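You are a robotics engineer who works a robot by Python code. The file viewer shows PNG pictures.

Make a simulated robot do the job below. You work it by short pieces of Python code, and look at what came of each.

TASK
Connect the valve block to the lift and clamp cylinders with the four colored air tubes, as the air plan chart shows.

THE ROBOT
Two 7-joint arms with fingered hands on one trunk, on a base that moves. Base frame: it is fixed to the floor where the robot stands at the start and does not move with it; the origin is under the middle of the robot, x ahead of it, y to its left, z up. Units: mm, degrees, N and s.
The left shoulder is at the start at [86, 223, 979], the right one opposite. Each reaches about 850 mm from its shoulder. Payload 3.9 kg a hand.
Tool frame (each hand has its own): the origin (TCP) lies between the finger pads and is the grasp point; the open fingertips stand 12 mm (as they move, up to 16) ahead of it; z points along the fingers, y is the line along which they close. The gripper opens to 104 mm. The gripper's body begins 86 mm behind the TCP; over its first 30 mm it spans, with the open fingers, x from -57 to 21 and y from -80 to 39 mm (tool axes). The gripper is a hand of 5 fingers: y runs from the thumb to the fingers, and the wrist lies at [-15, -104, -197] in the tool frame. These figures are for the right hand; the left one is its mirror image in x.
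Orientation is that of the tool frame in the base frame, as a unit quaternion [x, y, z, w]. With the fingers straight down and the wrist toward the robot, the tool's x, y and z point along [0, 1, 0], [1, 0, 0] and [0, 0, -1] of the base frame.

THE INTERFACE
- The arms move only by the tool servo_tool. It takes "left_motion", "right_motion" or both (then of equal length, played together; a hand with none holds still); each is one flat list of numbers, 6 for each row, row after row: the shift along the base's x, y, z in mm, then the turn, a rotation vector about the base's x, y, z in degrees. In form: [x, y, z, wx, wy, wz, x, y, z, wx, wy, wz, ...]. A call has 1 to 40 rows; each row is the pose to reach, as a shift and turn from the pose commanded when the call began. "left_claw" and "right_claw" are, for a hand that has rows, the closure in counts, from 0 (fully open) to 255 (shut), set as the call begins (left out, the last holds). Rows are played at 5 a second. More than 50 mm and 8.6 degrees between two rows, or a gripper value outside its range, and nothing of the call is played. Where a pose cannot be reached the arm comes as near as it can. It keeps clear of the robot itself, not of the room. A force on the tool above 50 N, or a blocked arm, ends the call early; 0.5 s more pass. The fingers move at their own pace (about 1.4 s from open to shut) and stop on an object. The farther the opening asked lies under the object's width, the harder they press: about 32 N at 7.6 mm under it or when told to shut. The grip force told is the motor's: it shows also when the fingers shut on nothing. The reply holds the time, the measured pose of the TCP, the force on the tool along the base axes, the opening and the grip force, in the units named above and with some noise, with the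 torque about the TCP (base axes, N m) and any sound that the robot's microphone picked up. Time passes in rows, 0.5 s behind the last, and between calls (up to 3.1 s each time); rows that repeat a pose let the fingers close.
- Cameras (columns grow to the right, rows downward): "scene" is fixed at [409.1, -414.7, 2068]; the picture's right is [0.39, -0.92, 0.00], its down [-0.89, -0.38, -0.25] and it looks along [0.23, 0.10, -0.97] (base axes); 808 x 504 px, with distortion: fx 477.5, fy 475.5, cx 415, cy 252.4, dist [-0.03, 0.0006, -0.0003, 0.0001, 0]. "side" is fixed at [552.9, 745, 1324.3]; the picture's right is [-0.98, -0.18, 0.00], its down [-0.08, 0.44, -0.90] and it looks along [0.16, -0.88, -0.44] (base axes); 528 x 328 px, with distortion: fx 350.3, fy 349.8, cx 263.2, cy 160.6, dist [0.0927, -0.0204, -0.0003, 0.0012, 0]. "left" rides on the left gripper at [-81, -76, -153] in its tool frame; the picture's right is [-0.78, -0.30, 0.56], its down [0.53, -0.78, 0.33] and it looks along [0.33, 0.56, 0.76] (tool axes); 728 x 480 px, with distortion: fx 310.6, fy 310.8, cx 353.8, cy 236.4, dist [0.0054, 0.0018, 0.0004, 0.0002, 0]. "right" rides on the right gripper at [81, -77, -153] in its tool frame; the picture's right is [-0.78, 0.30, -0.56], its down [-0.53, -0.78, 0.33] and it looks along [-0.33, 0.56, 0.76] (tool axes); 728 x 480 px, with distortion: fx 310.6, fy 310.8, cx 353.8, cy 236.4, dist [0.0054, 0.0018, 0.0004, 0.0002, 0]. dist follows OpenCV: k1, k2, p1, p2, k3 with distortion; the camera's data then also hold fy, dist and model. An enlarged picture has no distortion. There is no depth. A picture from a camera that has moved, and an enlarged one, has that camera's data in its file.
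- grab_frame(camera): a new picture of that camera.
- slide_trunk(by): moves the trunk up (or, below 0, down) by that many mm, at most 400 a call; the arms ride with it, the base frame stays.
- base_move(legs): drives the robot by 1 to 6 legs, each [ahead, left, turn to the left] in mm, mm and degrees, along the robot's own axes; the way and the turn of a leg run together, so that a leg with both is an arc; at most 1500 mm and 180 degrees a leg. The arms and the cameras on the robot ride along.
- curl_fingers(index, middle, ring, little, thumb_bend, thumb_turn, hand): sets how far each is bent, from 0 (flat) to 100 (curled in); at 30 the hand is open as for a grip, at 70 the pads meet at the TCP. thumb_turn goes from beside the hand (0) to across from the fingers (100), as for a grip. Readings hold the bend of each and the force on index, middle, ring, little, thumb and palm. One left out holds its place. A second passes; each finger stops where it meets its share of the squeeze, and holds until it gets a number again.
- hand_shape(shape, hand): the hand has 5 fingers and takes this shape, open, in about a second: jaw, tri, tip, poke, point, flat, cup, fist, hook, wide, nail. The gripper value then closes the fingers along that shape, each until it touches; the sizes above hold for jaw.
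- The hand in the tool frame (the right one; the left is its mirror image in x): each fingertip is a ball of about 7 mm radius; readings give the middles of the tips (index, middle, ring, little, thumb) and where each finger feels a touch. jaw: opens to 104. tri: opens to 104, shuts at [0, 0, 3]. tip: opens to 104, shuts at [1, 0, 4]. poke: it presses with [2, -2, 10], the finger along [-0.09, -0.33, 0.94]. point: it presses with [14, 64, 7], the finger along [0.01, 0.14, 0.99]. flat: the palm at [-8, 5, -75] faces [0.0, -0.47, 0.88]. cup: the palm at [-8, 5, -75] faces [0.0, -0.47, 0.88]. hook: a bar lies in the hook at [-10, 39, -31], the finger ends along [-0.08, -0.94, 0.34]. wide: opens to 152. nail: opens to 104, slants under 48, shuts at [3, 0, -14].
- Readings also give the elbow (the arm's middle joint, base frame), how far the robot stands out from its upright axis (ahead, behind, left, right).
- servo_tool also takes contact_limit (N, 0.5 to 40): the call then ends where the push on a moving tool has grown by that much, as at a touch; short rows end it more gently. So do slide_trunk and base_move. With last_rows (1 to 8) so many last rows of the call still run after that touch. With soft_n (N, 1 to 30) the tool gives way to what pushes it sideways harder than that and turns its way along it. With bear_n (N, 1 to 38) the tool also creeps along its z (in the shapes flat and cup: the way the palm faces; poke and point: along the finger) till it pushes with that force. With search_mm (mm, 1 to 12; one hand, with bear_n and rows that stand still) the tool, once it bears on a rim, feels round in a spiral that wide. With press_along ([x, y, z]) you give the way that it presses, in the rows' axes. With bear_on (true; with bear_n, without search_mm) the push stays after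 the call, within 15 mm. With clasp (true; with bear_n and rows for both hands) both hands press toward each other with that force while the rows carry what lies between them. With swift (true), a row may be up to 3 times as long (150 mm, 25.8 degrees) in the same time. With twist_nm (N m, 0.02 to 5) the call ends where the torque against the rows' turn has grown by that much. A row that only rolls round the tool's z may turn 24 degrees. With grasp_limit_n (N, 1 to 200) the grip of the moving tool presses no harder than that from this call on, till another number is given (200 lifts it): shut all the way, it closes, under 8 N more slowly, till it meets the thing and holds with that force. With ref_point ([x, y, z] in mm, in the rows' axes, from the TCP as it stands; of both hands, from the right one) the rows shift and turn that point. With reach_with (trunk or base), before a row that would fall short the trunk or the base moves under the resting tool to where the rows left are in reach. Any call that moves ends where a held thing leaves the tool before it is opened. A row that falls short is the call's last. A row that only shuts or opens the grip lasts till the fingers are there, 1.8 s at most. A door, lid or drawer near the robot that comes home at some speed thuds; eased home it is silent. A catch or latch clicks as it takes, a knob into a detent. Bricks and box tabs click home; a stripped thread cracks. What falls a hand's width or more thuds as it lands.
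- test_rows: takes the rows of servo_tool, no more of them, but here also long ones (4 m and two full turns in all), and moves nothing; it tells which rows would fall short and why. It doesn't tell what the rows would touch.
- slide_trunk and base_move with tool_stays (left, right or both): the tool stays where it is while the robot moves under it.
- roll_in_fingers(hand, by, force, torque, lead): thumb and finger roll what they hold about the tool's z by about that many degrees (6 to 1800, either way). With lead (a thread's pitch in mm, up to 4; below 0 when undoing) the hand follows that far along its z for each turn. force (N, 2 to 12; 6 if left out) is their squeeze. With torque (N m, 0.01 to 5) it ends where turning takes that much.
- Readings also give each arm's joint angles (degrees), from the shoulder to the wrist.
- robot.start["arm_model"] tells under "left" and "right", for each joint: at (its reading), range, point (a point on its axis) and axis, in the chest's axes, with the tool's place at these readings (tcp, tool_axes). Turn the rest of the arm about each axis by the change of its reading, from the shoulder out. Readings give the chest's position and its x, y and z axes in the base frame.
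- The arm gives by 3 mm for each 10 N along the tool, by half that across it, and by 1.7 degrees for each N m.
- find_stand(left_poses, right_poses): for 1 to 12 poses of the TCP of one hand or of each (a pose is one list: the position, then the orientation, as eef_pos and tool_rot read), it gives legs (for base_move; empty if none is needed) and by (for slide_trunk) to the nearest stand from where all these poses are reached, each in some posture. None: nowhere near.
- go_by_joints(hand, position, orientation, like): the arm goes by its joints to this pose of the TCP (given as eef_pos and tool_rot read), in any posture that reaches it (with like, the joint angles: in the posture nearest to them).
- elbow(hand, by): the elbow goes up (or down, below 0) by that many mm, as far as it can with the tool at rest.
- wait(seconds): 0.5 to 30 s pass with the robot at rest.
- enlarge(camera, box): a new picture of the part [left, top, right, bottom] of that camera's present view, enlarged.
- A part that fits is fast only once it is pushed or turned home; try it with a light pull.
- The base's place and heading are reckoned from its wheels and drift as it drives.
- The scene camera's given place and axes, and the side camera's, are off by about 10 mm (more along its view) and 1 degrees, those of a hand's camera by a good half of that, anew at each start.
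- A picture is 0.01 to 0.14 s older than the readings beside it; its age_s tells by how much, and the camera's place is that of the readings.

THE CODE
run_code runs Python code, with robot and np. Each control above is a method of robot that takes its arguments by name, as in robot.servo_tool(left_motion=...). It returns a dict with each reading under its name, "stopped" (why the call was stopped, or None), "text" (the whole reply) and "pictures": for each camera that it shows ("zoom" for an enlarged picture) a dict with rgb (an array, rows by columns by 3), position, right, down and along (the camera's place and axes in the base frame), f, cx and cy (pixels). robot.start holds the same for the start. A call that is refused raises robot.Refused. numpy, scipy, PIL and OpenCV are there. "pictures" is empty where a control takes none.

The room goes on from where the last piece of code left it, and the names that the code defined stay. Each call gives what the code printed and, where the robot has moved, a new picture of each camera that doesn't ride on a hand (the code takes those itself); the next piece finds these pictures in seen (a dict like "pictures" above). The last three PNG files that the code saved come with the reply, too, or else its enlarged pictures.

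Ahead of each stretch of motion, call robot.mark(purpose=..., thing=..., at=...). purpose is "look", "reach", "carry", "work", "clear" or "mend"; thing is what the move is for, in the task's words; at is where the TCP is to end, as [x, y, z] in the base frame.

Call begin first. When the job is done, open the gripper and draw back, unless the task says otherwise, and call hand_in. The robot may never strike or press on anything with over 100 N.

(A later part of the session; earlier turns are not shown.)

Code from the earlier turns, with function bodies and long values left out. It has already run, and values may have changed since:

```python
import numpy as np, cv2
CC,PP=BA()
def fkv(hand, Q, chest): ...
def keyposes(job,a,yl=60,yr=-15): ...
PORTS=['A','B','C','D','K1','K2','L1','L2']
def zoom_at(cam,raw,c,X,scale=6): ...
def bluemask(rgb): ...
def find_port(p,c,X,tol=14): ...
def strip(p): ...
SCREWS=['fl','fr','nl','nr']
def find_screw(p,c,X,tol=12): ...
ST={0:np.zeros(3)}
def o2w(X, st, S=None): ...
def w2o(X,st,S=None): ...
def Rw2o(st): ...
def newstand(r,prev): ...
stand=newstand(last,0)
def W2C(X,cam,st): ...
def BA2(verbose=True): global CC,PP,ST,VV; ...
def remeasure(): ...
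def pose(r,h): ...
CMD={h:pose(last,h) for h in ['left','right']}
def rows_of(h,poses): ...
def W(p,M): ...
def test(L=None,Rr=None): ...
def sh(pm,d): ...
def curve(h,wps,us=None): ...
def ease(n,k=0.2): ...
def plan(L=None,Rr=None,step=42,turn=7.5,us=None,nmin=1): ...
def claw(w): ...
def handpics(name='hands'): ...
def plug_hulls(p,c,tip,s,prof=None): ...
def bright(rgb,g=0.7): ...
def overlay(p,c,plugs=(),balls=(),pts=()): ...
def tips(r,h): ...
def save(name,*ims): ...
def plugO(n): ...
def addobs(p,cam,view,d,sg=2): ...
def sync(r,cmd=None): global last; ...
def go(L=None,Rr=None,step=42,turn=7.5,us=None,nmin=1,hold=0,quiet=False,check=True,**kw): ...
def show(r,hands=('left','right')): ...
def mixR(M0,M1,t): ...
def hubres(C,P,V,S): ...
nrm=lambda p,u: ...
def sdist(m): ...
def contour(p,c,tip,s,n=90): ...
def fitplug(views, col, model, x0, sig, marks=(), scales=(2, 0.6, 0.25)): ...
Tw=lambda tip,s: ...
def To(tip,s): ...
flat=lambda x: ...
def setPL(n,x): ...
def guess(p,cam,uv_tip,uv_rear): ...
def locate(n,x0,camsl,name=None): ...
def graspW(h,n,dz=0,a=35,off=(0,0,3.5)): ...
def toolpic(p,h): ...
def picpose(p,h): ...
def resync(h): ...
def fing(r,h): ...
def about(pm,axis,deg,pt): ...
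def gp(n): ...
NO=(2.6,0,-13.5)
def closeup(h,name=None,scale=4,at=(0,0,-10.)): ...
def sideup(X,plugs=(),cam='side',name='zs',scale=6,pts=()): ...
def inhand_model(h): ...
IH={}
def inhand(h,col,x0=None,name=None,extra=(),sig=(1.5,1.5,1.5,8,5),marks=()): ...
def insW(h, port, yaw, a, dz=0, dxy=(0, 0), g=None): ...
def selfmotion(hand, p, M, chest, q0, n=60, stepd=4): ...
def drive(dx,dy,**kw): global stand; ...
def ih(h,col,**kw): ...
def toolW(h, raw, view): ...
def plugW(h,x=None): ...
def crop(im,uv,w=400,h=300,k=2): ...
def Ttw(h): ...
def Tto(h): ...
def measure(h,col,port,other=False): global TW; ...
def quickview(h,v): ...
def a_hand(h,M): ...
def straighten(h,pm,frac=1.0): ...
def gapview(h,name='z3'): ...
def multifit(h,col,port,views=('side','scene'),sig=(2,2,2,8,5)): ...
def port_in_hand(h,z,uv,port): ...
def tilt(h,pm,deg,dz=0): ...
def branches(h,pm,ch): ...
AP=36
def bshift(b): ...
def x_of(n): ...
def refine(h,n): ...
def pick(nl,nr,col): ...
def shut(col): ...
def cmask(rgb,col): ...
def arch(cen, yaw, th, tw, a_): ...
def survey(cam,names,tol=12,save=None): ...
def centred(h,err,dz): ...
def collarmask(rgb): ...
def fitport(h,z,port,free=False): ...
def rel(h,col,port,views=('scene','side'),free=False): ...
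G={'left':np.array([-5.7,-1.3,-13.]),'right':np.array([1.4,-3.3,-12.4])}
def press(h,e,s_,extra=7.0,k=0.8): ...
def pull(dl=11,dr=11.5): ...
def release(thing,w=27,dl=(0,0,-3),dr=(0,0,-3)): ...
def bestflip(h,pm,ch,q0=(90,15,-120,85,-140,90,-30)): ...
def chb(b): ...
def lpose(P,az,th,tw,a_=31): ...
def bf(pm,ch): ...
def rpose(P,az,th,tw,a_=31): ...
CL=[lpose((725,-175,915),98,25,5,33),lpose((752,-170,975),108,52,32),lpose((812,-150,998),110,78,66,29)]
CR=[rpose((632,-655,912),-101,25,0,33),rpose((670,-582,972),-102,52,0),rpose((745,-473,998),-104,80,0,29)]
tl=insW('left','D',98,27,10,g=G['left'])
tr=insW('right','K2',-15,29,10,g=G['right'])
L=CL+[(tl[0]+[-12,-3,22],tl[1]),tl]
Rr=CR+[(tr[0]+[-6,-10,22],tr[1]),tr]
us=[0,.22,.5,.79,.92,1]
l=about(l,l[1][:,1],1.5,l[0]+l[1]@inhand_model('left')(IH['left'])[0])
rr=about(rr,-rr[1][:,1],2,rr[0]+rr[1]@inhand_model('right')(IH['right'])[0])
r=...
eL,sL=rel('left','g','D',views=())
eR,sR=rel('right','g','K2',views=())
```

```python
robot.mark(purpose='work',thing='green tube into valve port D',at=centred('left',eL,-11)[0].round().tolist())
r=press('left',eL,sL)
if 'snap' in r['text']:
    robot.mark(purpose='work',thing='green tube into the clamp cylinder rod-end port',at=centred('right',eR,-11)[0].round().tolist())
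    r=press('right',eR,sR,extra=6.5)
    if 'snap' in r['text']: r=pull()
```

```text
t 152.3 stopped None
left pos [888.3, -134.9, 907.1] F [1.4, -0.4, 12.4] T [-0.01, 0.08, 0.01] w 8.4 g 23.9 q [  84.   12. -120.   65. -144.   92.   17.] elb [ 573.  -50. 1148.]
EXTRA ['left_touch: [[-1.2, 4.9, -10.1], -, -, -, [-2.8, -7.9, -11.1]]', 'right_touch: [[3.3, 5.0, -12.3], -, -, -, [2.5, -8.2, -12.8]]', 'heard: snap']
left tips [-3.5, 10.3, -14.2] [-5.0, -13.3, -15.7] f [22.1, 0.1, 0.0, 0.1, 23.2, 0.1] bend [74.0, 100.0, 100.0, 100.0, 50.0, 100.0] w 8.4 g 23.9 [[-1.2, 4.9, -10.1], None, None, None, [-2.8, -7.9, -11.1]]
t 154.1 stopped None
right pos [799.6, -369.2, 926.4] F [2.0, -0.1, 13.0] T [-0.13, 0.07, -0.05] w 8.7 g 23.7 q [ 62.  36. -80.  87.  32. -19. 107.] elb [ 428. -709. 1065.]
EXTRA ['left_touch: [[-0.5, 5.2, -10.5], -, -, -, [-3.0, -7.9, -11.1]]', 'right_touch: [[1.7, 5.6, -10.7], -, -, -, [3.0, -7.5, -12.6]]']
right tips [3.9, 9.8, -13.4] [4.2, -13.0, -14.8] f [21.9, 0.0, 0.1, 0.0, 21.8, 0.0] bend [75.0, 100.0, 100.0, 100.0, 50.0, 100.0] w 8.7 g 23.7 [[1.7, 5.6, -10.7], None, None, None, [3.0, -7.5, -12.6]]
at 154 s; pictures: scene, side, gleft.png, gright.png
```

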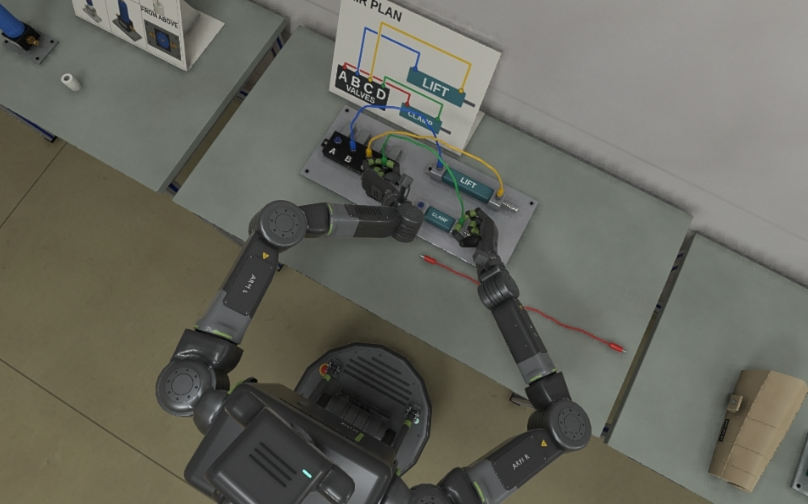

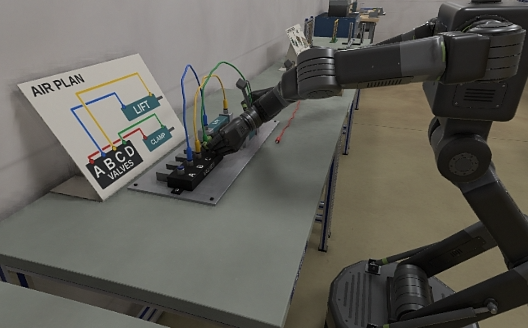

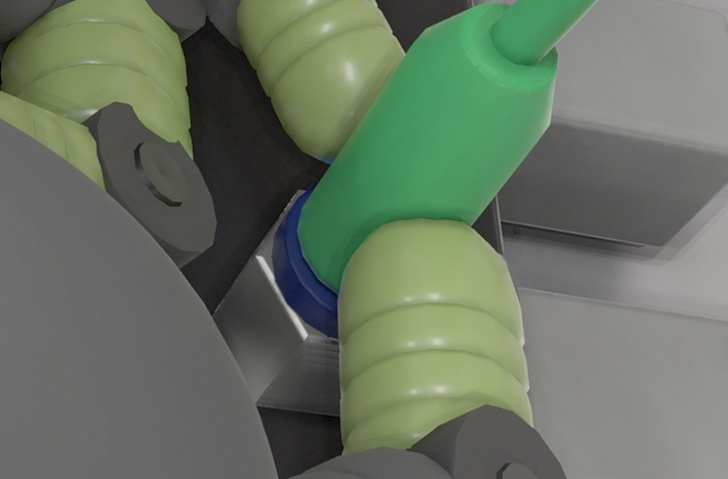

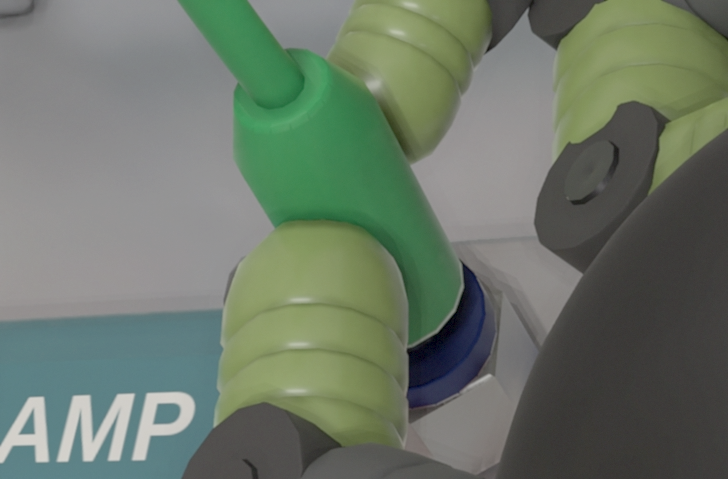

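```python
p,M=CMD['right']
r=go(None,[(p+[0,0,-4],M)],step=1.6,contact_limit=12,hold=1); fing(r,'right'); gapview('right','gright')
if 'snap' in r['text']: r=pull(11,11.5+max(0,r['right_ft_force'][2]-10)*0.55)
```

```text
t 155.2 stopped None
right pos [797.8, -369.9, 922.5] F [0.2, 0.5, 13.2] T [-0.11, -0.04, -0.01] w 8.7 g 24.0 q [ 61.  36. -79.  87.  32. -18. 107.] elb [ 423. -707. 1064.]
EXTRA ['left_touch: [[-1.1, 4.7, -10.3], -, -, -, [-3.0, -8.7, -11.5]]', 'right_touch: [[0.5, 5.6, -10.7], -, -, -, [3.6, -8.1, -12.0]]', 'heard: snap']
right tips [3.9, 9.8, -13.4] [4.2, -13.0, -14.8] f [21.6, 0.0, 0.1, 0.0, 22.6, 0.1] bend [75.0, 100.0, 100.0, 100.0, 50.0, 100.0] w 8.7 g 24.0 [[0.5, 5.6, -10.7], None, None, None, [3.6, -8.1, -12.0]]
t 156.9 stopped None
left pos [889.5, -136.3, 910.1] F [3.6, -1.9, -4.9] T [-0.05, -0.04, 0.04] w 6.8 g 24.0 q [  85.   12. -120.   66. -143.   92.   16.] elb [ 573.  -49. 1153.]
right pos [797.8, -369.6, 925.8] F [-2.2, 2.4, -4.4] T [0.06, -0.03, -0.05] w 6.6 g 24.3 q [ 62.  36. -79.  89.  32. -20. 108.] elb [ 424. -714. 1065.]
EXTRA ['left_mean force: [2.83, -1.37, -4.38]', 'left_touch: [[-1.1, 6.7, -8.8], -, -, -, [1.3, -6.9, -10.6]]', 'right_mean force: [-0.61, 1.97, -3.66]', 'right_touch: [[1.3, 4.1, -10.6], -, -, -, [0.4, -8.1, -11.3]]']
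at 157 s; pictures: scene, side, gleft.png, gright.png
```

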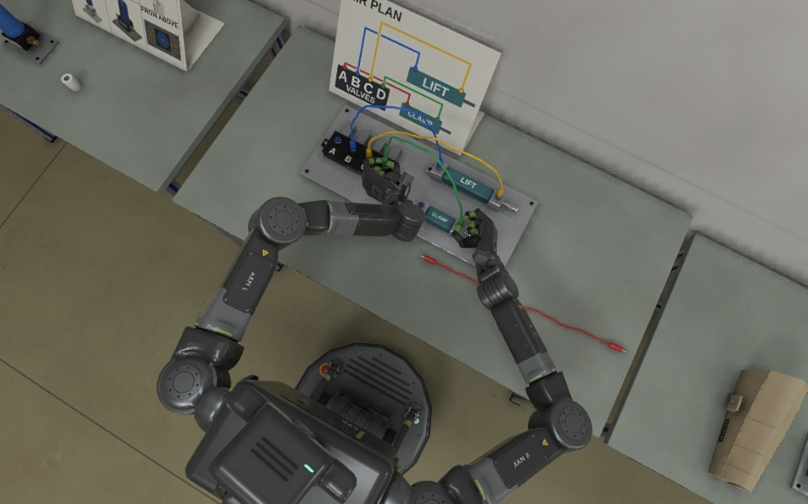

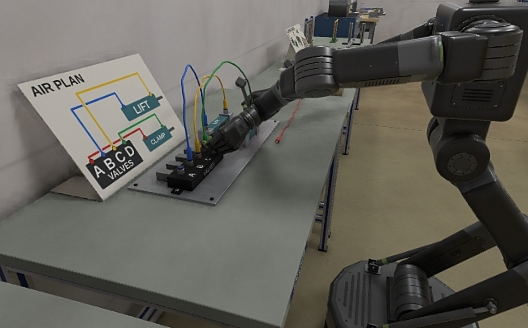

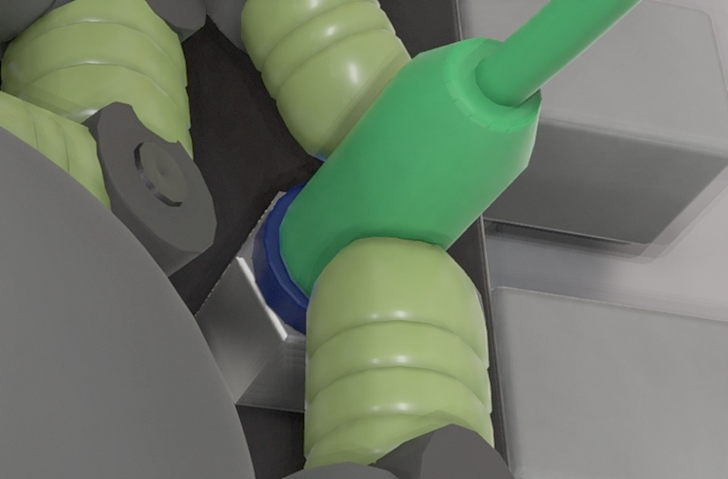

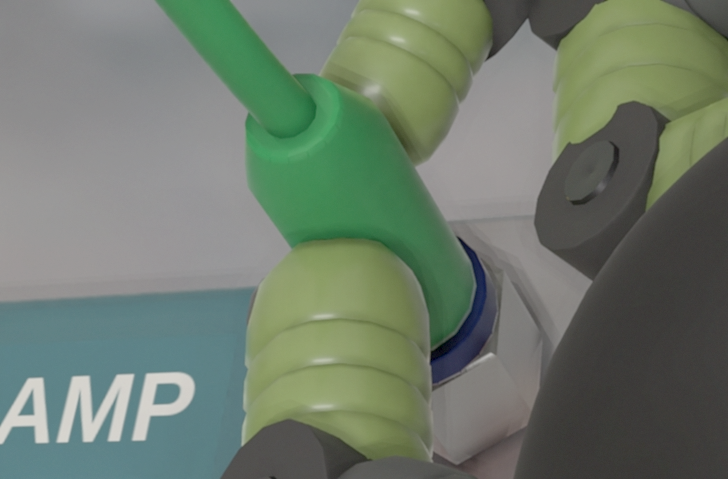

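```python
FREE=['A','K1']
release('green tube',w=25)
for n in ['rL','rR']:
    if n=='rL': locate(n,x_of(n),['scene'],'l'+n)
    else: locate(n,x_of(n),['scene'],'l'+n)
    setPL(n,x_of(n)+[1.5,3.2,0])   # offset that the hand cameras showed for this stand
pl,Ml=CMD['left']; pr,Mr=CMD['right']
tl=graspW('left','rL',17,AP,NO); tr=graspW('right','rR',17,AP,NO)
L=[(pl-45*Ml[:,2]+[0,0,8],Ml),lpose((760,-215,985),110,62,48,32),lpose((700,-315,930),98,22,5,35),tl]
Rr=[(pr-45*Mr[:,2]+[0,0,8],Mr),(np.array([735,-580,985.]),mixR(Mr,tr[1],.38)),(np.array([680,-810,925.]),mixR(Mr,tr[1],.8)),tr]
CL=[lpose((692,-340,915),98,25,5,33),lpose((705,-300,975),108,52,32),lpose((755,-215,1000),108,80,62,29)]
CR=[rpose((652,-826,912),-94,25,0,33),rpose((648,-715,972),-97,52,-8),rpose((680,-525,1000),-102,82,-28,29)]
d=np.array([-5,160,0])
FL=[sh(insW('left','A',76,28,z,g=G['left']),d) for z in (30,10,-16)]; FR=[sh(insW('right','K1',-50,30,z,g=G['right']),d) for z in (30,10,-16)]
test(L+[graspW('left','rL',0,AP,NO)]+CL+FL,Rr+[graspW('right','rR',0,AP,NO)]+CR+FR)
us=[0,.1,.44,.8,1]; print(len(plan(L,Rr,48,8.3,us)['left']))
```

```text
t 158.0 stopped None
left pos [887.0, -135.4, 908.8] F [0.5, 0.6, -0.1] T [0.01, 0.01, 0.01] w 27.6 g 0.0 q [  85.   12. -120.   66. -143.   92.   16.] elb [ 578.  -46. 1150.]
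right pos [798.6, -370.6, 925.0] F [0.3, 0.2, -0.1] T [0.0, -0.03, -0.03] w 26.4 g 0.1 q [ 62.  36. -79.  88.  32. -20. 107.] elb [ 427. -712. 1066.]
left tips [-1.9, 20.0, -13.7] [-0.1, -21.1, -15.1] f [0.1, 0.0, 0.0, 0.1, 0.1, 0.1] bend [71.0, 97.0, 99.0, 100.0, 50.0, 100.0] w 27.6 g 0.0 None
right tips [2.2, 19.2, -12.9] [2.2, -23.1, -14.8] f [0.1, 0.1, 0.0, 0.1, 0.0, 0.0] bend [71.0, 97.0, 100.0, 100.0, 50.0, 100.0] w 26.4 g 0.1 None
rL [ 698.12 -338.46   86.15] -> [ 697.89 -338.21   86.65] [0.9]
rR [ 666.32 -855.7   -93.47] -> [ 665.56 -855.32  -93.85] [0.88]
  every row is in reach
31
at 158 s; pictures: scene, side, lrL.png, lrR.png
```

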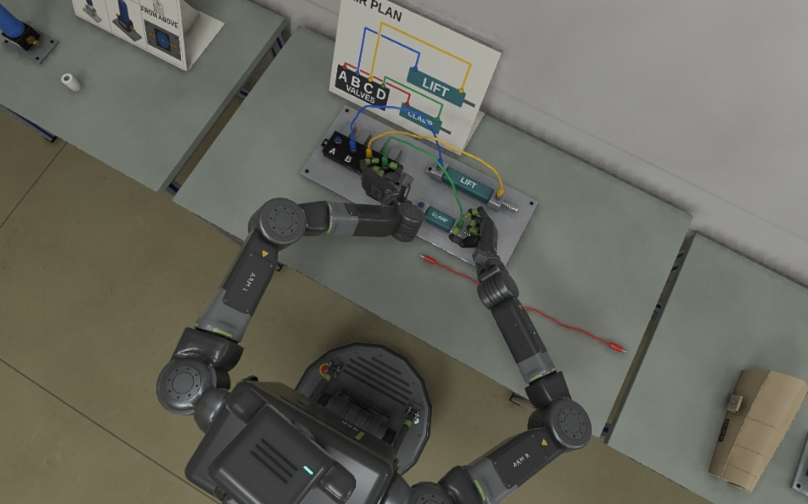

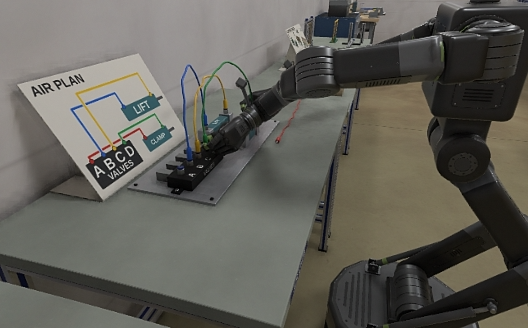

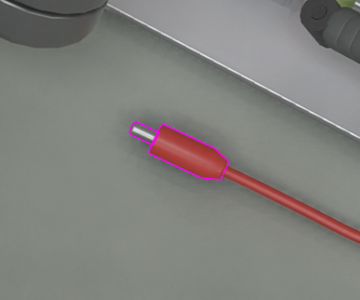

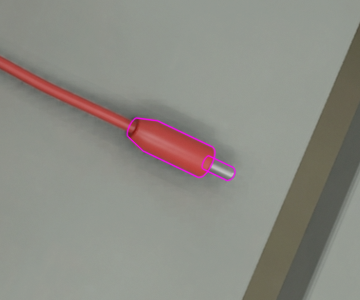

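```python
robot.mark(purpose='reach',thing='red tube, both ends',at=graspW('left','rL',0,AP,NO)[0].round().tolist())
r=go(L,Rr,48,8.3,us)
refine('left','rL'); refine('right','rR')
for h,n in [('left','rL'),('right','rR')]: print(h,CMD[h][0]-graspW(h,n,0,AP,NO)[0])
hl=robot.grab_frame(camera='left')['pictures']['left']; save('hl',bright(zoom_at('left',toolpic(hl,'left'),CC['left'],np.array([0,20,-10.]),scale=2.5)['rgb']))
```

```text
t 164.8 stopped None
left pos [696.7, -325.6, 862.9] F [-0.6, 0.4, -0.1] T [0.03, -0.01, -0.02] w 25.2 g 0.0 q [  87.   -5. -115.   78. -128.   96.  -98.] elb [ 564. -147. 1165.]
right pos [661.4, -857.9, 864.8] F [0.6, 0.5, 0.0] T [0.02, -0.01, 0.02] w 25.2 g 0.1 q [  94.   68. -124.   94.   28.  -51.   50.] elb [ 315. -816. 1194.]
rL [ 699.39 -335.01   86.65] -> [ 699.98 -334.56   87.89] [0.73]
rR [ 667.06 -852.12  -93.85] -> [ 668.48 -857.68  -95.02] [0.64]
left [-0.77 -1.27 16.63]
right [-2.66  2.8  17.04]
at 165 s; pictures: scene, side, lleft.png, lright.png, hl.png
```

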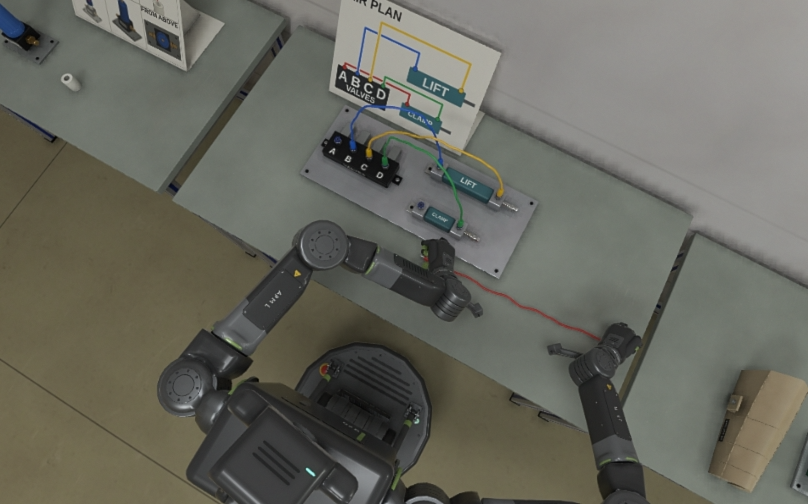

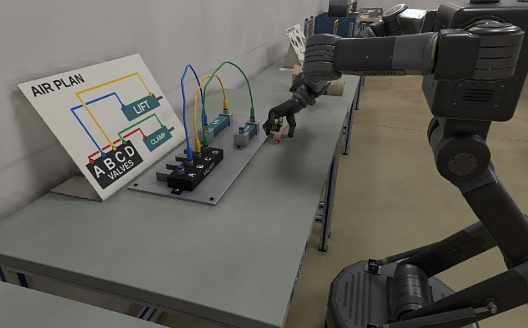

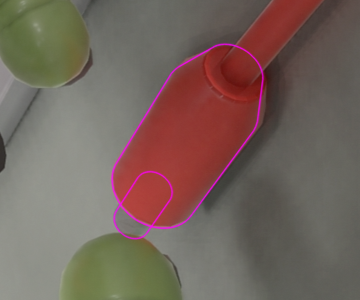

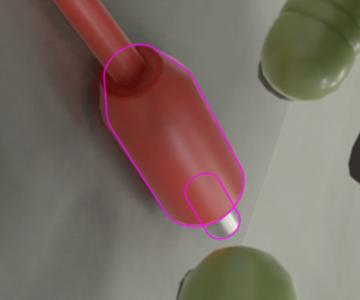

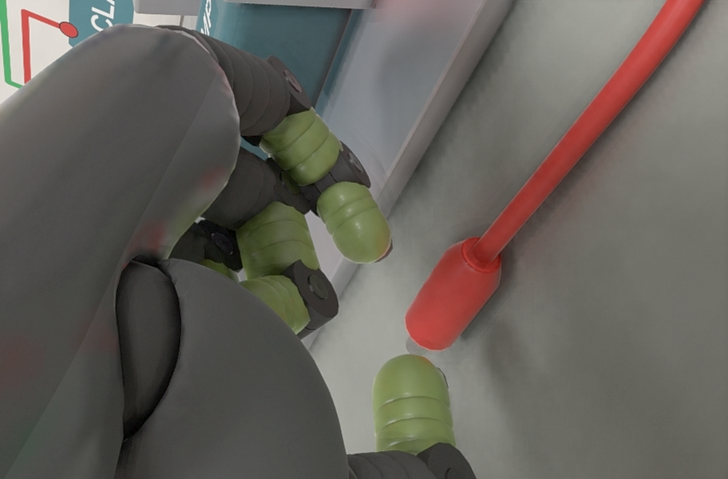

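```python
setPL('rR',[667.6,-855.0,-94.3])
pick('rL','rR','r')
```

```text
t 167.1 stopped None
left pos [698.8, -323.2, 849.3] F [-0.5, -1.0, 0.6] T [-0.04, -0.06, -0.02] w 25.0 g 0.0 q [  82.   -5. -113.   76. -133.   98. -100.] elb [ 564. -146. 1135.]
right pos [664.1, -856.8, 847.0] F [-0.4, 0.2, 3.8] T [0.02, 0.0, 0.02] w 25.3 g 0.1 q [  91.   66. -124.   92.   25.  -50.   53.] elb [ 322. -815. 1186.]
EXTRA ['left_mean force: [-1.22, -0.21, 2.06]', 'left_touch: [[-2.9, 39.4, -18.5], -, -, -, -]', 'right_mean force: [-0.33, 0.01, 1.92]', 'right_touch: [[5.5, 15.7, -6.5], -, -, -, [7.6, -15.0, -7.9]]']
t 170.5 stopped None
left pos [698.3, -322.3, 848.0] F [-1.4, 0.9, 2.4] T [-0.04, 0.02, 0.03] w 9.5 g 5.0 q [  82.   -5. -113.   76. -133.   98. -100.] elb [ 562. -146. 1137.]
right pos [663.8, -856.5, 846.9] F [0.1, 0.0, 2.3] T [0.04, -0.02, 0.04] w 10.8 g 5.6 q [  91.   66. -124.   92.   25.  -50.   53.] elb [ 322. -815. 1186.]
EXTRA ['left_mean force: [-0.43, 0.96, 3.0]', 'left_touch: [[-4.3, 6.2, -9.6], -, -, -, [-4.0, -7.9, -14.3]]', 'right_mean force: [0.34, 0.01, 2.99]', 'right_touch: [[3.8, 6.0, -11.4], -, -, -, [2.6, -8.2, -13.3]]']
left tips [-3.8, 11.3, -13.6] [-2.8, -13.8, -15.6] f [5.6, 0.0, 0.0, 0.1, 4.9, 0.0] bend [74.0, 99.0, 100.0, 100.0, 50.0, 100.0] w 9.5 g 5.0 [[-4.3, 6.2, -9.6], None, None, None, [-4.0, -7.9, -14.3]]
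right tips [2.9, 9.9, -14.1] [3.2, -13.6, -15.7] f [6.6, 0.0, 0.1, 0.1, 5.3, 0.1] bend [74.0, 100.0, 100.0, 100.0, 50.0, 100.0] w 10.8 g 5.6 [[3.8, 6.0, -11.4], None, None, None, [2.6, -8.2, -13.3]]
t 171.6 stopped None
left pos [698.5, -325.5, 863.4] F [0.6, 0.5, 0.2] T [0.02, 0.0, 0.01] w 8.7 g 2.8 q [  80.   -4. -107.   77. -137.  102. -103.] elb [ 562. -138. 1129.]
right pos [662.7, -857.5, 862.2] F [0.3, -0.5, -0.1] T [0.01, -0.01, 0.01] w 10.3 g 2.8 q [  93.   67. -123.   94.   27.  -51.   51.] elb [ 318. -815. 1191.]
EXTRA ['left_touch: [[-3.8, 6.3, -12.4], -, -, -, [-3.7, -7.9, -13.0]]', 'right_touch: [[3.8, 6.1, -13.7], -, -, -, [3.0, -7.7, -14.1]]']
left tips [-3.5, 11.0, -12.5] [-2.8, -13.8, -15.6] f [2.7, 0.1, 0.0, 0.0, 2.8, 0.0] bend [74.0, 98.0, 99.0, 100.0, 50.0, 100.0] w 8.7 g 2.8 [[-3.8, 6.3, -12.4], None, None, None, [-3.7, -7.9, -13.0]]
right tips [2.9, 9.9, -14.1] [3.7, -13.3, -14.7] f [2.3, 0.1, 0.0, 0.0, 2.3, 0.1] bend [74.0, 98.0, 99.0, 100.0, 50.0, 100.0] w 10.3 g 2.8 [[3.8, 6.1, -13.7], None, None, None, [3.0, -7.7, -14.1]]
left in hand [ -6.52  -0.31 -13.33  30.11  -2.79] [0.72]
right in hand [  1.17  -2.77 -12.63  32.1   -0.41] [0.7]
at 172 s; pictures: scene, side, zleft.png, zright.png
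```

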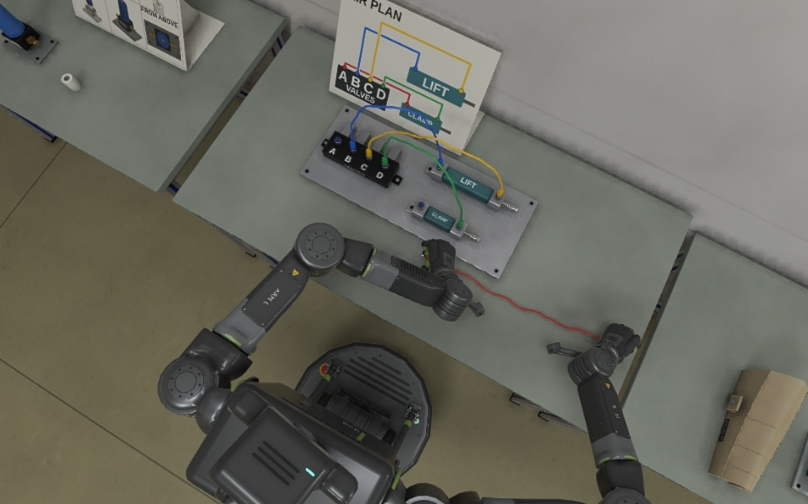

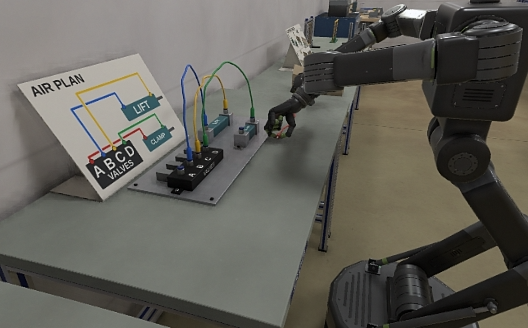

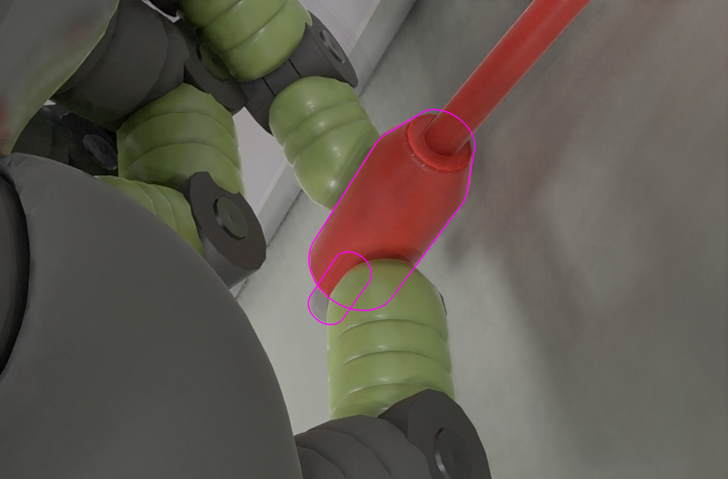

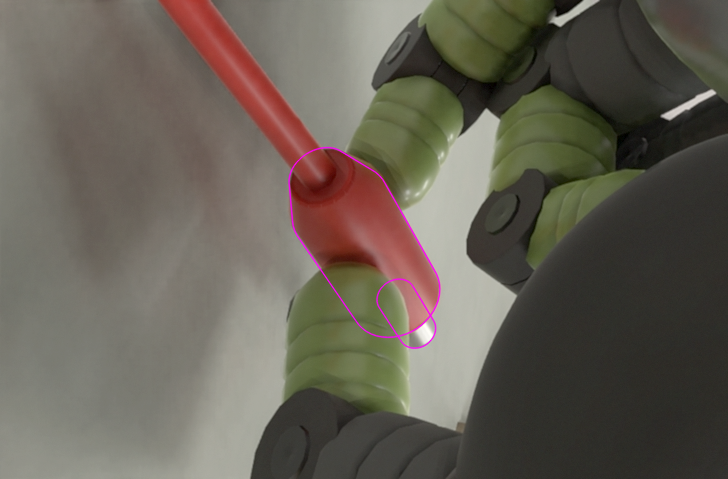

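```python
robot.mark(purpose='carry',thing='red tube to valve port A and the clamp cylinder rear port',at=insW('left','A',76,28,10,g=G['left'])[0].round().tolist())
us=[0,.26,.6,1]; print(len(plan(CL,CR,36,7.5,us)['left']))
r=go(CL,CR,us=us,step=36,turn=7.5,left_claw=255,right_claw=255,grasp_limit_n=12); fing(r,'left'); fing(r,'right')
if not r['stopped']: r=drive(-5,160); show(r)
inhand('left','r',x0=[*G['left'],26,0]); inhand('right','r',x0=[*G['right'],28,0]); hp=handpics()
```

```text
23
t 176.6 stopped None
left pos [761.5, -211.1, 985.4] F [-0.3, 1.1, -0.4] T [0.02, 0.01, 0.02] w 7.8 g 5.4 q [ 100.   13. -125.  106. -139.  108.   19.] elb [ 575.  -42. 1234.]
right pos [685.1, -516.2, 993.8] F [0.1, 0.1, -0.8] T [0.02, 0.0, -0.02] w 9.2 g 5.3 q [  82.   66. -102.  128.    7.  -52.  150.] elb [ 323. -818. 1167.]
EXTRA ['left_touch: [[-1.3, 5.6, -10.6], -, -, -, [-3.5, -8.1, -12.2]]', 'right_touch: [[2.9, 6.4, -12.8], -, -, -, [3.6, -8.4, -12.7]]']
left tips [-2.9, 9.6, -12.8] [-1.7, -13.8, -15.2] f [5.5, 0.0, 0.1, 0.0, 5.5, 0.0] bend [74.0, 100.0, 100.0, 100.0, 50.0, 100.0] w 7.8 g 5.4 [[-1.3, 5.6, -10.6], None, None, None, [-3.5, -8.1, -12.2]]
right tips [2.9, 9.9, -14.1] [2.5, -13.3, -16.0] f [4.4, 0.0, 0.0, 0.0, 4.4, 0.1] bend [74.0, 100.0, 100.0, 100.0, 50.0, 100.0] w 9.2 g 5.3 [[2.9, 6.4, -12.8], None, None, None, [3.6, -8.4, -12.7]]
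base [204.6, -133.4, -6.0] None
t 178.7 stopped None
left pos [756.8, -55.7, 984.8] F [-0.1, 0.3, 0.1] T [0.01, 0.0, -0.01] w 7.4 g 6.1 q [ 100.   13. -125.  106. -139.  108.   19.] elb [ 573.  116. 1231.]
right pos [680.9, -363.2, 995.1] F [0.8, -0.5, -0.8] T [0.05, -0.03, -0.01] w 9.4 g 5.4 q [  82.   66. -102.  128.    7.  -51.  150.] elb [ 320. -665. 1167.]
EXTRA ['left_touch: [[-0.5, 4.8, -9.9], -, -, -, [-3.1, -8.5, -13.6]]', 'right_touch: [[2.6, 6.3, -12.0], -, -, -, [3.3, -7.7, -13.6]]']
left in hand [ -6.36  -1.6  -13.02  27.16   0.21] [0.74]
right in hand [  1.31  -3.32 -12.54  25.89  -2.52] [0.7]
at 179 s; pictures: scene, side, zleft.png, zright.png, hands.png
```

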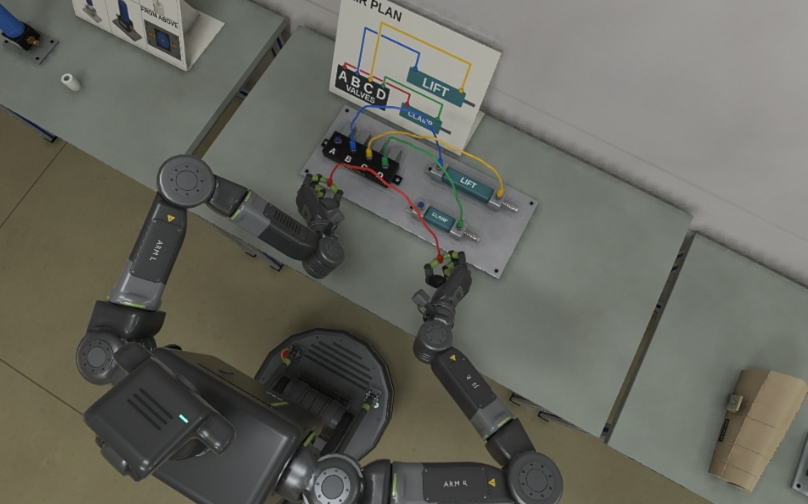

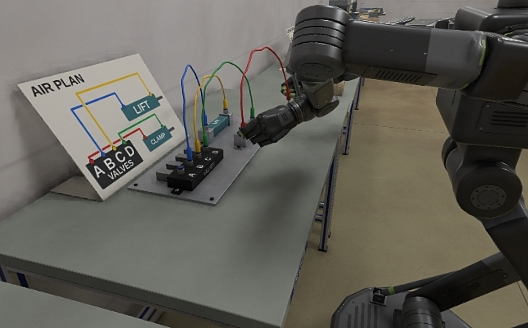

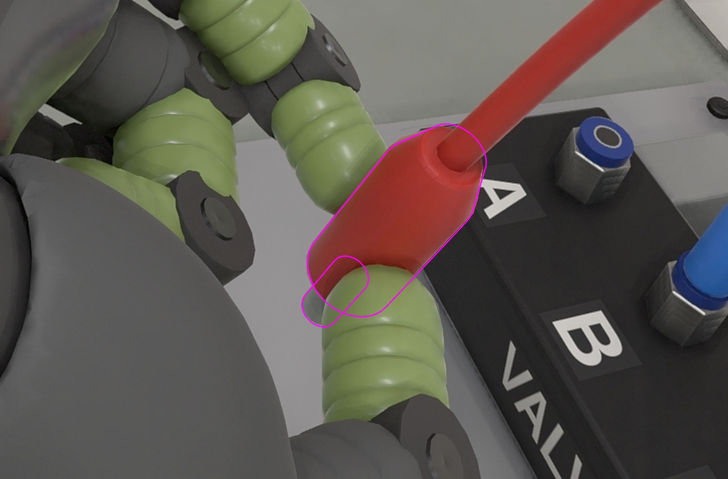

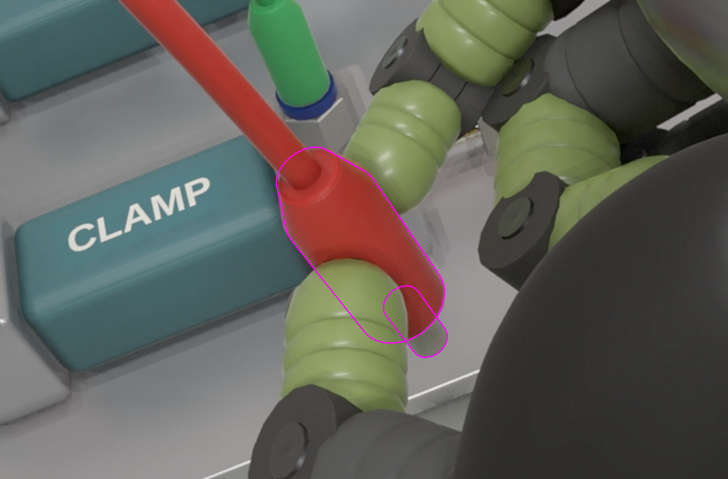

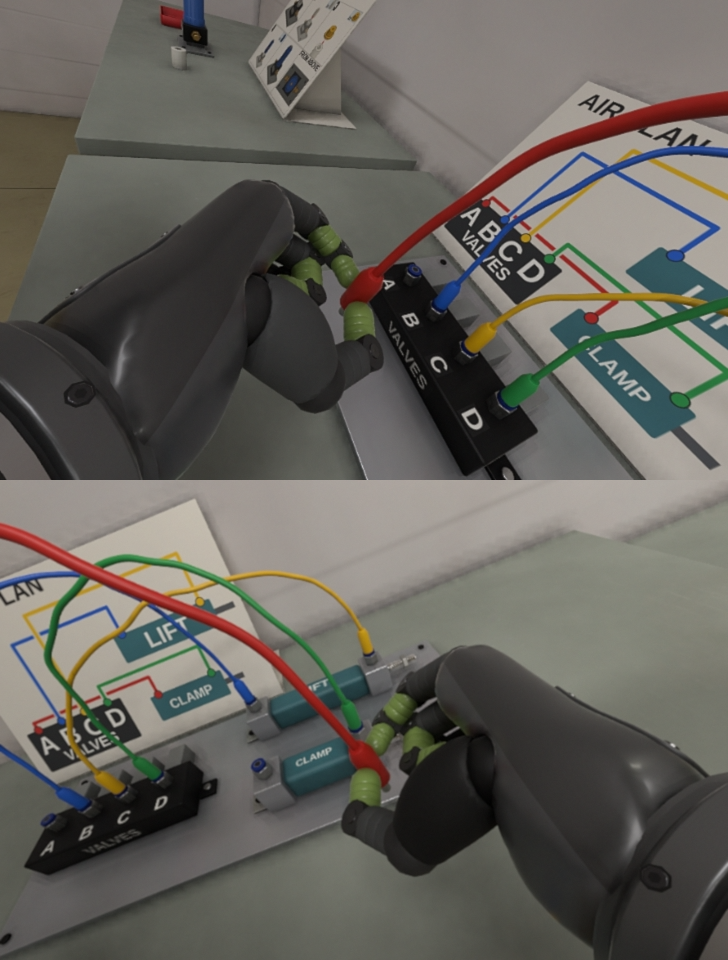

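```python
survey('left',PORTS+SCREWS); survey('right',PORTS+SCREWS); s=BA2(False); print(ST[stand],CC['left'],CC['right'])
inhand('left','r',x0=[*G['left'],27,0]); inhand('right','r',x0=[*G['right'],26,0])
resync('left'); resync('right')
tl=insW('left','A',76,27,9); tr=insW('right','K1',-50,27,9)
L=[(tl[0]+[-22,0,24],tl[1]),tl]; Rr=[(tr[0]+[-22,-10,24],tr[1]),tr]
r=go(L,Rr,us=[0,.75,1],step=24,turn=5,hold=1); fing(r,'left'); fing(r,'right')
eL,sL=rel('left','r','A'); eR,sR=rel('right','r','K1',views=('scene',))
```

```text
left left23 [('A', [1.8, 0.4]), ('fl', [1.9, 0.5])]
right right24 [('K1', [0.7, -0.5]), ('fl', [-0.5, -0.7]), ('fr', [0.3, -0.7])]
rms 0.51 max 2.5
[ 3.89 -2.81  0.05] [-5.01 -1.23 -0.15  0.38 -0.46 -0.02] [-2.97  3.98 -3.19  0.01 -0.2   0.32]
left in hand [ -6.33  -1.62 -13.11  27.29   0.54] [0.74]
right in hand [  1.35  -3.28 -12.53  25.81  -2.53] [0.7]
t 181.8 stopped None
left pos [906.0, 5.1, 928.2] F [-0.9, 0.9, -0.5] T [-0.01, -0.01, 0.01] w 7.8 g 5.2 q [  92.   20. -129.   79. -155.   75.   18.] elb [ 568.  153. 1188.]
right pos [815.6, -264.2, 945.7] F [-0.3, 0.6, -0.4] T [-0.03, -0.01, -0.02] w 9.4 g 5.6 q [ 59.  33. -78.  98.  -4. -59. 153.] elb [ 428. -542. 1050.]
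EXTRA ['left_touch: [[-2.5, 4.9, -10.2], -, -, -, [-3.0, -8.4, -12.2]]', 'right_touch: [[2.6, 5.2, -11.3], -, -, -, [3.1, -8.1, -14.5]]']
left tips [-2.9, 9.6, -12.8] [-3.1, -14.2, -15.0] f [5.7, 0.0, 0.0, 0.0, 5.6, 0.1] bend [74.0, 100.0, 100.0, 100.0, 50.0, 100.0] w 7.8 g 5.2 [[-2.5, 4.9, -10.2], None, None, None, [-3.0, -8.4, -12.2]]
right tips [2.9, 9.9, -14.1] [3.2, -13.3, -15.0] f [4.7, 0.1, 0.0, 0.0, 4.7, 0.1] bend [74.0, 100.0, 100.0, 100.0, 50.0, 100.0] w 9.4 g 5.6 [[2.6, 5.2, -11.3], None, None, None, [3.1, -8.1, -14.5]]
left port shift [ 2.06 -0.66] 0.49
 own [ -6.39  -1.08 -12.57  26.26  -1.6 ] [0.74] [1.01 1.98 5.93]
 all [ -7.58  -2.25 -15.01  27.43  -0.5 ] [0.74, 0.53, 0.42] tip-port [-0.24  1.59  8.08] [ 0.   -0.01 -1.  ]
right port shift [-0.45  0.49] 0.56
 own [  0.95  -3.31 -12.19  24.59  -0.25] [0.71] [0.09 1.07 7.42]
 all [  1.1   -3.66 -12.66  25.08   0.05] [0.7, 0.6] tip-port [-0.15  1.15  7.76] [-0.02 -0.03 -1.  ]
at 182 s; pictures: scene, side, zleft.png, zright.png
```

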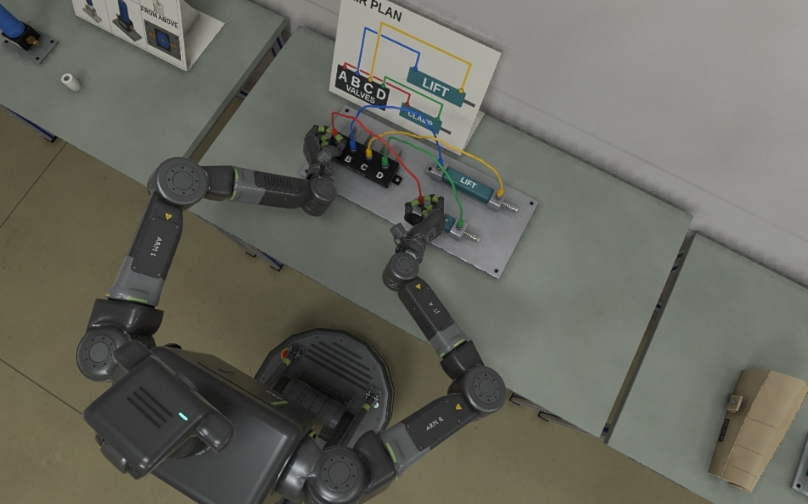

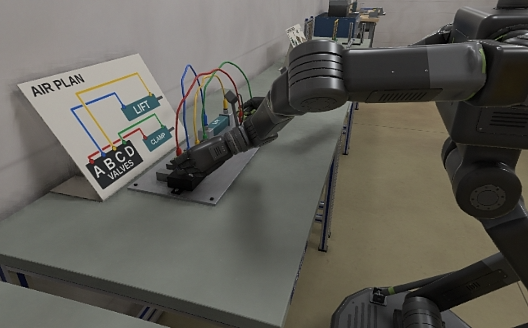

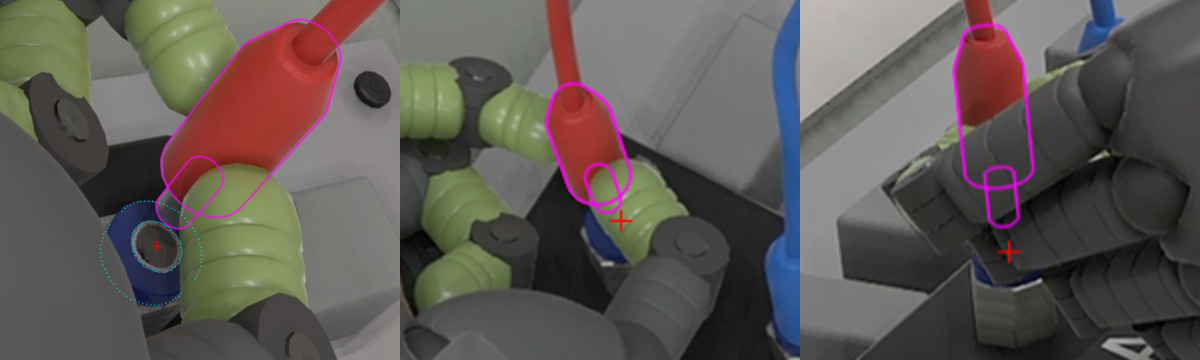

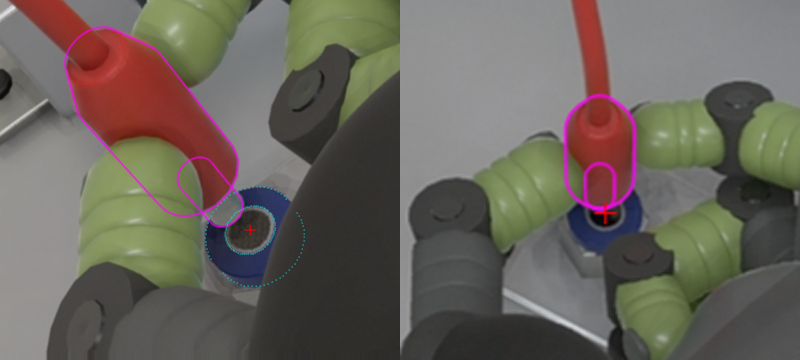

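```python
l=centred('left',eL,2.5); l=about(l,l[1][:,1],1.5,l[0]+l[1]@inhand_model('left')(IH['left'])[0])
r=go([l],[centred('right',eR,2.5)],step=4,hold=1)
eL,sL=rel('left','r','A'); eR,sR=rel('right','r','K1',views=('scene',))
```

```text
t 183.1 stopped None
left pos [905.1, 3.2, 923.1] F [-0.5, -0.9, -0.2] T [0.03, -0.01, 0.0] w 7.8 g 5.7 q [  92.   19. -129.   78. -154.   75.   17.] elb [ 570.  148. 1185.]
right pos [814.9, -264.4, 939.0] F [0.7, -1.0, 0.1] T [0.01, 0.01, -0.01] w 8.9 g 5.7 q [ 58.  33. -78.  98.  -5. -58. 153.] elb [ 425. -544. 1041.]
EXTRA ['left_touch: [[-2.1, 5.1, -10.0], -, -, -, [-2.5, -7.9, -12.9]]', 'right_touch: [[0.8, 5.1, -11.6], -, -, -, [3.4, -7.6, -13.8]]']
left port shift [ 1.37 -0.56] 0.49
 own [ -6.82  -1.55 -13.49  26.92  -1.31] [0.74] [-0.26 -0.32  2.12]
 all [ -7.51  -2.07 -14.8   27.42  -0.07] [0.74, 0.64, 0.4] tip-port [-0.85 -0.16  3.34] [-0.01  0.   -1.  ]
right port shift [-1.52  1.05] 0.52
 own [  0.95  -3.34 -12.24  24.73  -0.03] [0.71] [-0.12  0.18  2.61]
 all [  1.09  -3.54 -12.53  24.67  -0.02] [0.72, 0.54] tip-port [-0.42  0.19  2.87] [-0.03 -0.03 -1.  ]
at 183 s; pictures: scene, side, zleft.png, zright.png
```

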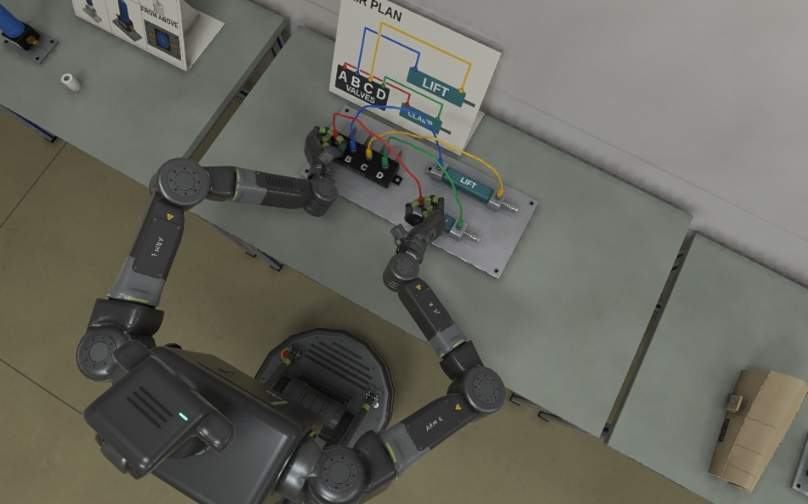

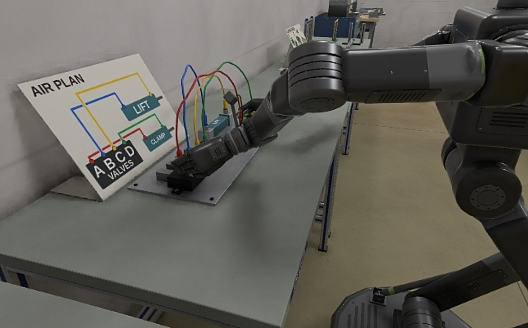

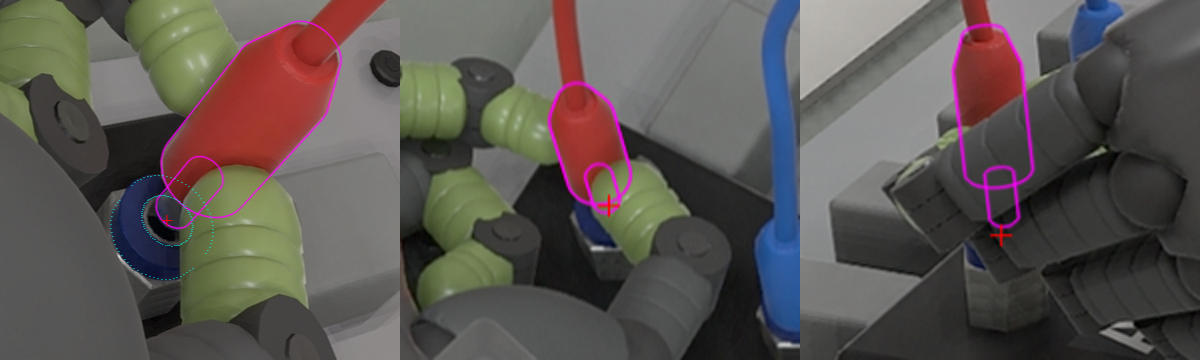

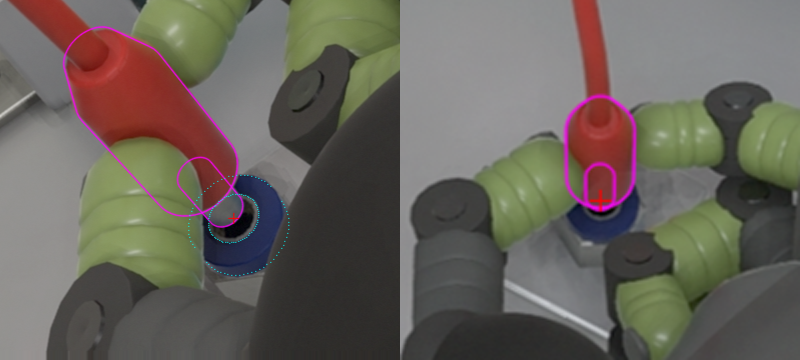

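```python
robot.mark(purpose='work',thing='red tube into valve port A and the clamp cylinder rear port',at=centred('left',eL,-11)[0].round().tolist())
eL=np.array([-0.6,-0.2,3.0]); eR=np.array([-0.3,0.2,2.8]); IH['left'][:3]=[-5.5,-1.5,-13.5]
r=go([centred('left',eL,-2.5),tilt('left',centred('left',eL,-6),5.5)],[centred('right',eR,-2.5),tilt('right',centred('right',eR,-6),3.5)],us=[0,.5,1],step=2.2,turn=2,contact_limit=6); fing(r,'left'); fing(r,'right')
IH['left'][:3]=[-7.2,-1.8,-14]; IH['left'][3]+=3; IH['right'][3]+=2
eL,sL=rel('left','r','A',views=()); eR,sR=rel('right','r','K1',views=())
```

```text
t 185.5 stopped None
left pos [907.2, 4.6, 915.8] F [1.0, 0.4, 2.1] T [0.01, 0.03, -0.03] w 8.5 g 12.0 q [  93.   19. -128.   77. -148.   73.   11.] elb [ 569.  147. 1189.]
right pos [815.3, -264.9, 932.3] F [1.6, -1.1, 2.0] T [-0.01, 0.01, 0.01] w 8.2 g 11.9 q [ 60.  32. -78.  96.  -1. -59. 150.] elb [ 430. -539. 1048.]
EXTRA ['left_touch: [[-0.3, 4.9, -10.2], -, -, -, [-2.2, -8.0, -10.9]]', 'right_touch: [[0.3, 6.3, -10.2], -, -, -, [1.8, -8.0, -10.6]]']
left tips [-3.9, 10.7, -14.2] [-3.1, -14.2, -15.0] f [10.0, 0.0, 0.1, 0.0, 9.1, 0.0] bend [74.0, 100.0, 100.0, 100.0, 50.0, 100.0] w 8.5 g 12.0 [[-0.3, 4.9, -10.2], None, None, None, [-2.2, -8.0, -10.9]]
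right tips [4.4, 9.9, -13.2] [2.6, -12.4, -15.7] f [9.8, 0.0, 0.1, 0.1, 9.5, 0.0] bend [74.0, 100.0, 100.0, 100.0, 50.0, 100.0] w 8.2 g 11.9 [[0.3, 6.3, -10.2], None, None, None, [1.8, -8.0, -10.6]]
left port shift [ 1.23 -0.02] 0.35
 own [ -7.04  -0.93 -13.38  29.48  -1.95] [0.73] [ 0.4   0.11 -4.17]
 all [ -7.04  -0.93 -13.38  29.48  -1.95] [0.73] tip-port [ 0.4   0.11 -4.17] [-0.08 -0.02 -1.  ]
right port shift [-2.02  0.65] 0.44
 own [  2.44  -2.9  -11.99  25.61  -1.26] [0.71] [ 0.43  0.2  -3.77]
 all [  2.44  -2.9  -11.99  25.61  -1.26] [0.71] tip-port [ 0.43  0.2  -3.77] [-0.08 -0.03 -1.  ]
at 186 s; pictures: scene, side, zleft.png, zright.png
```

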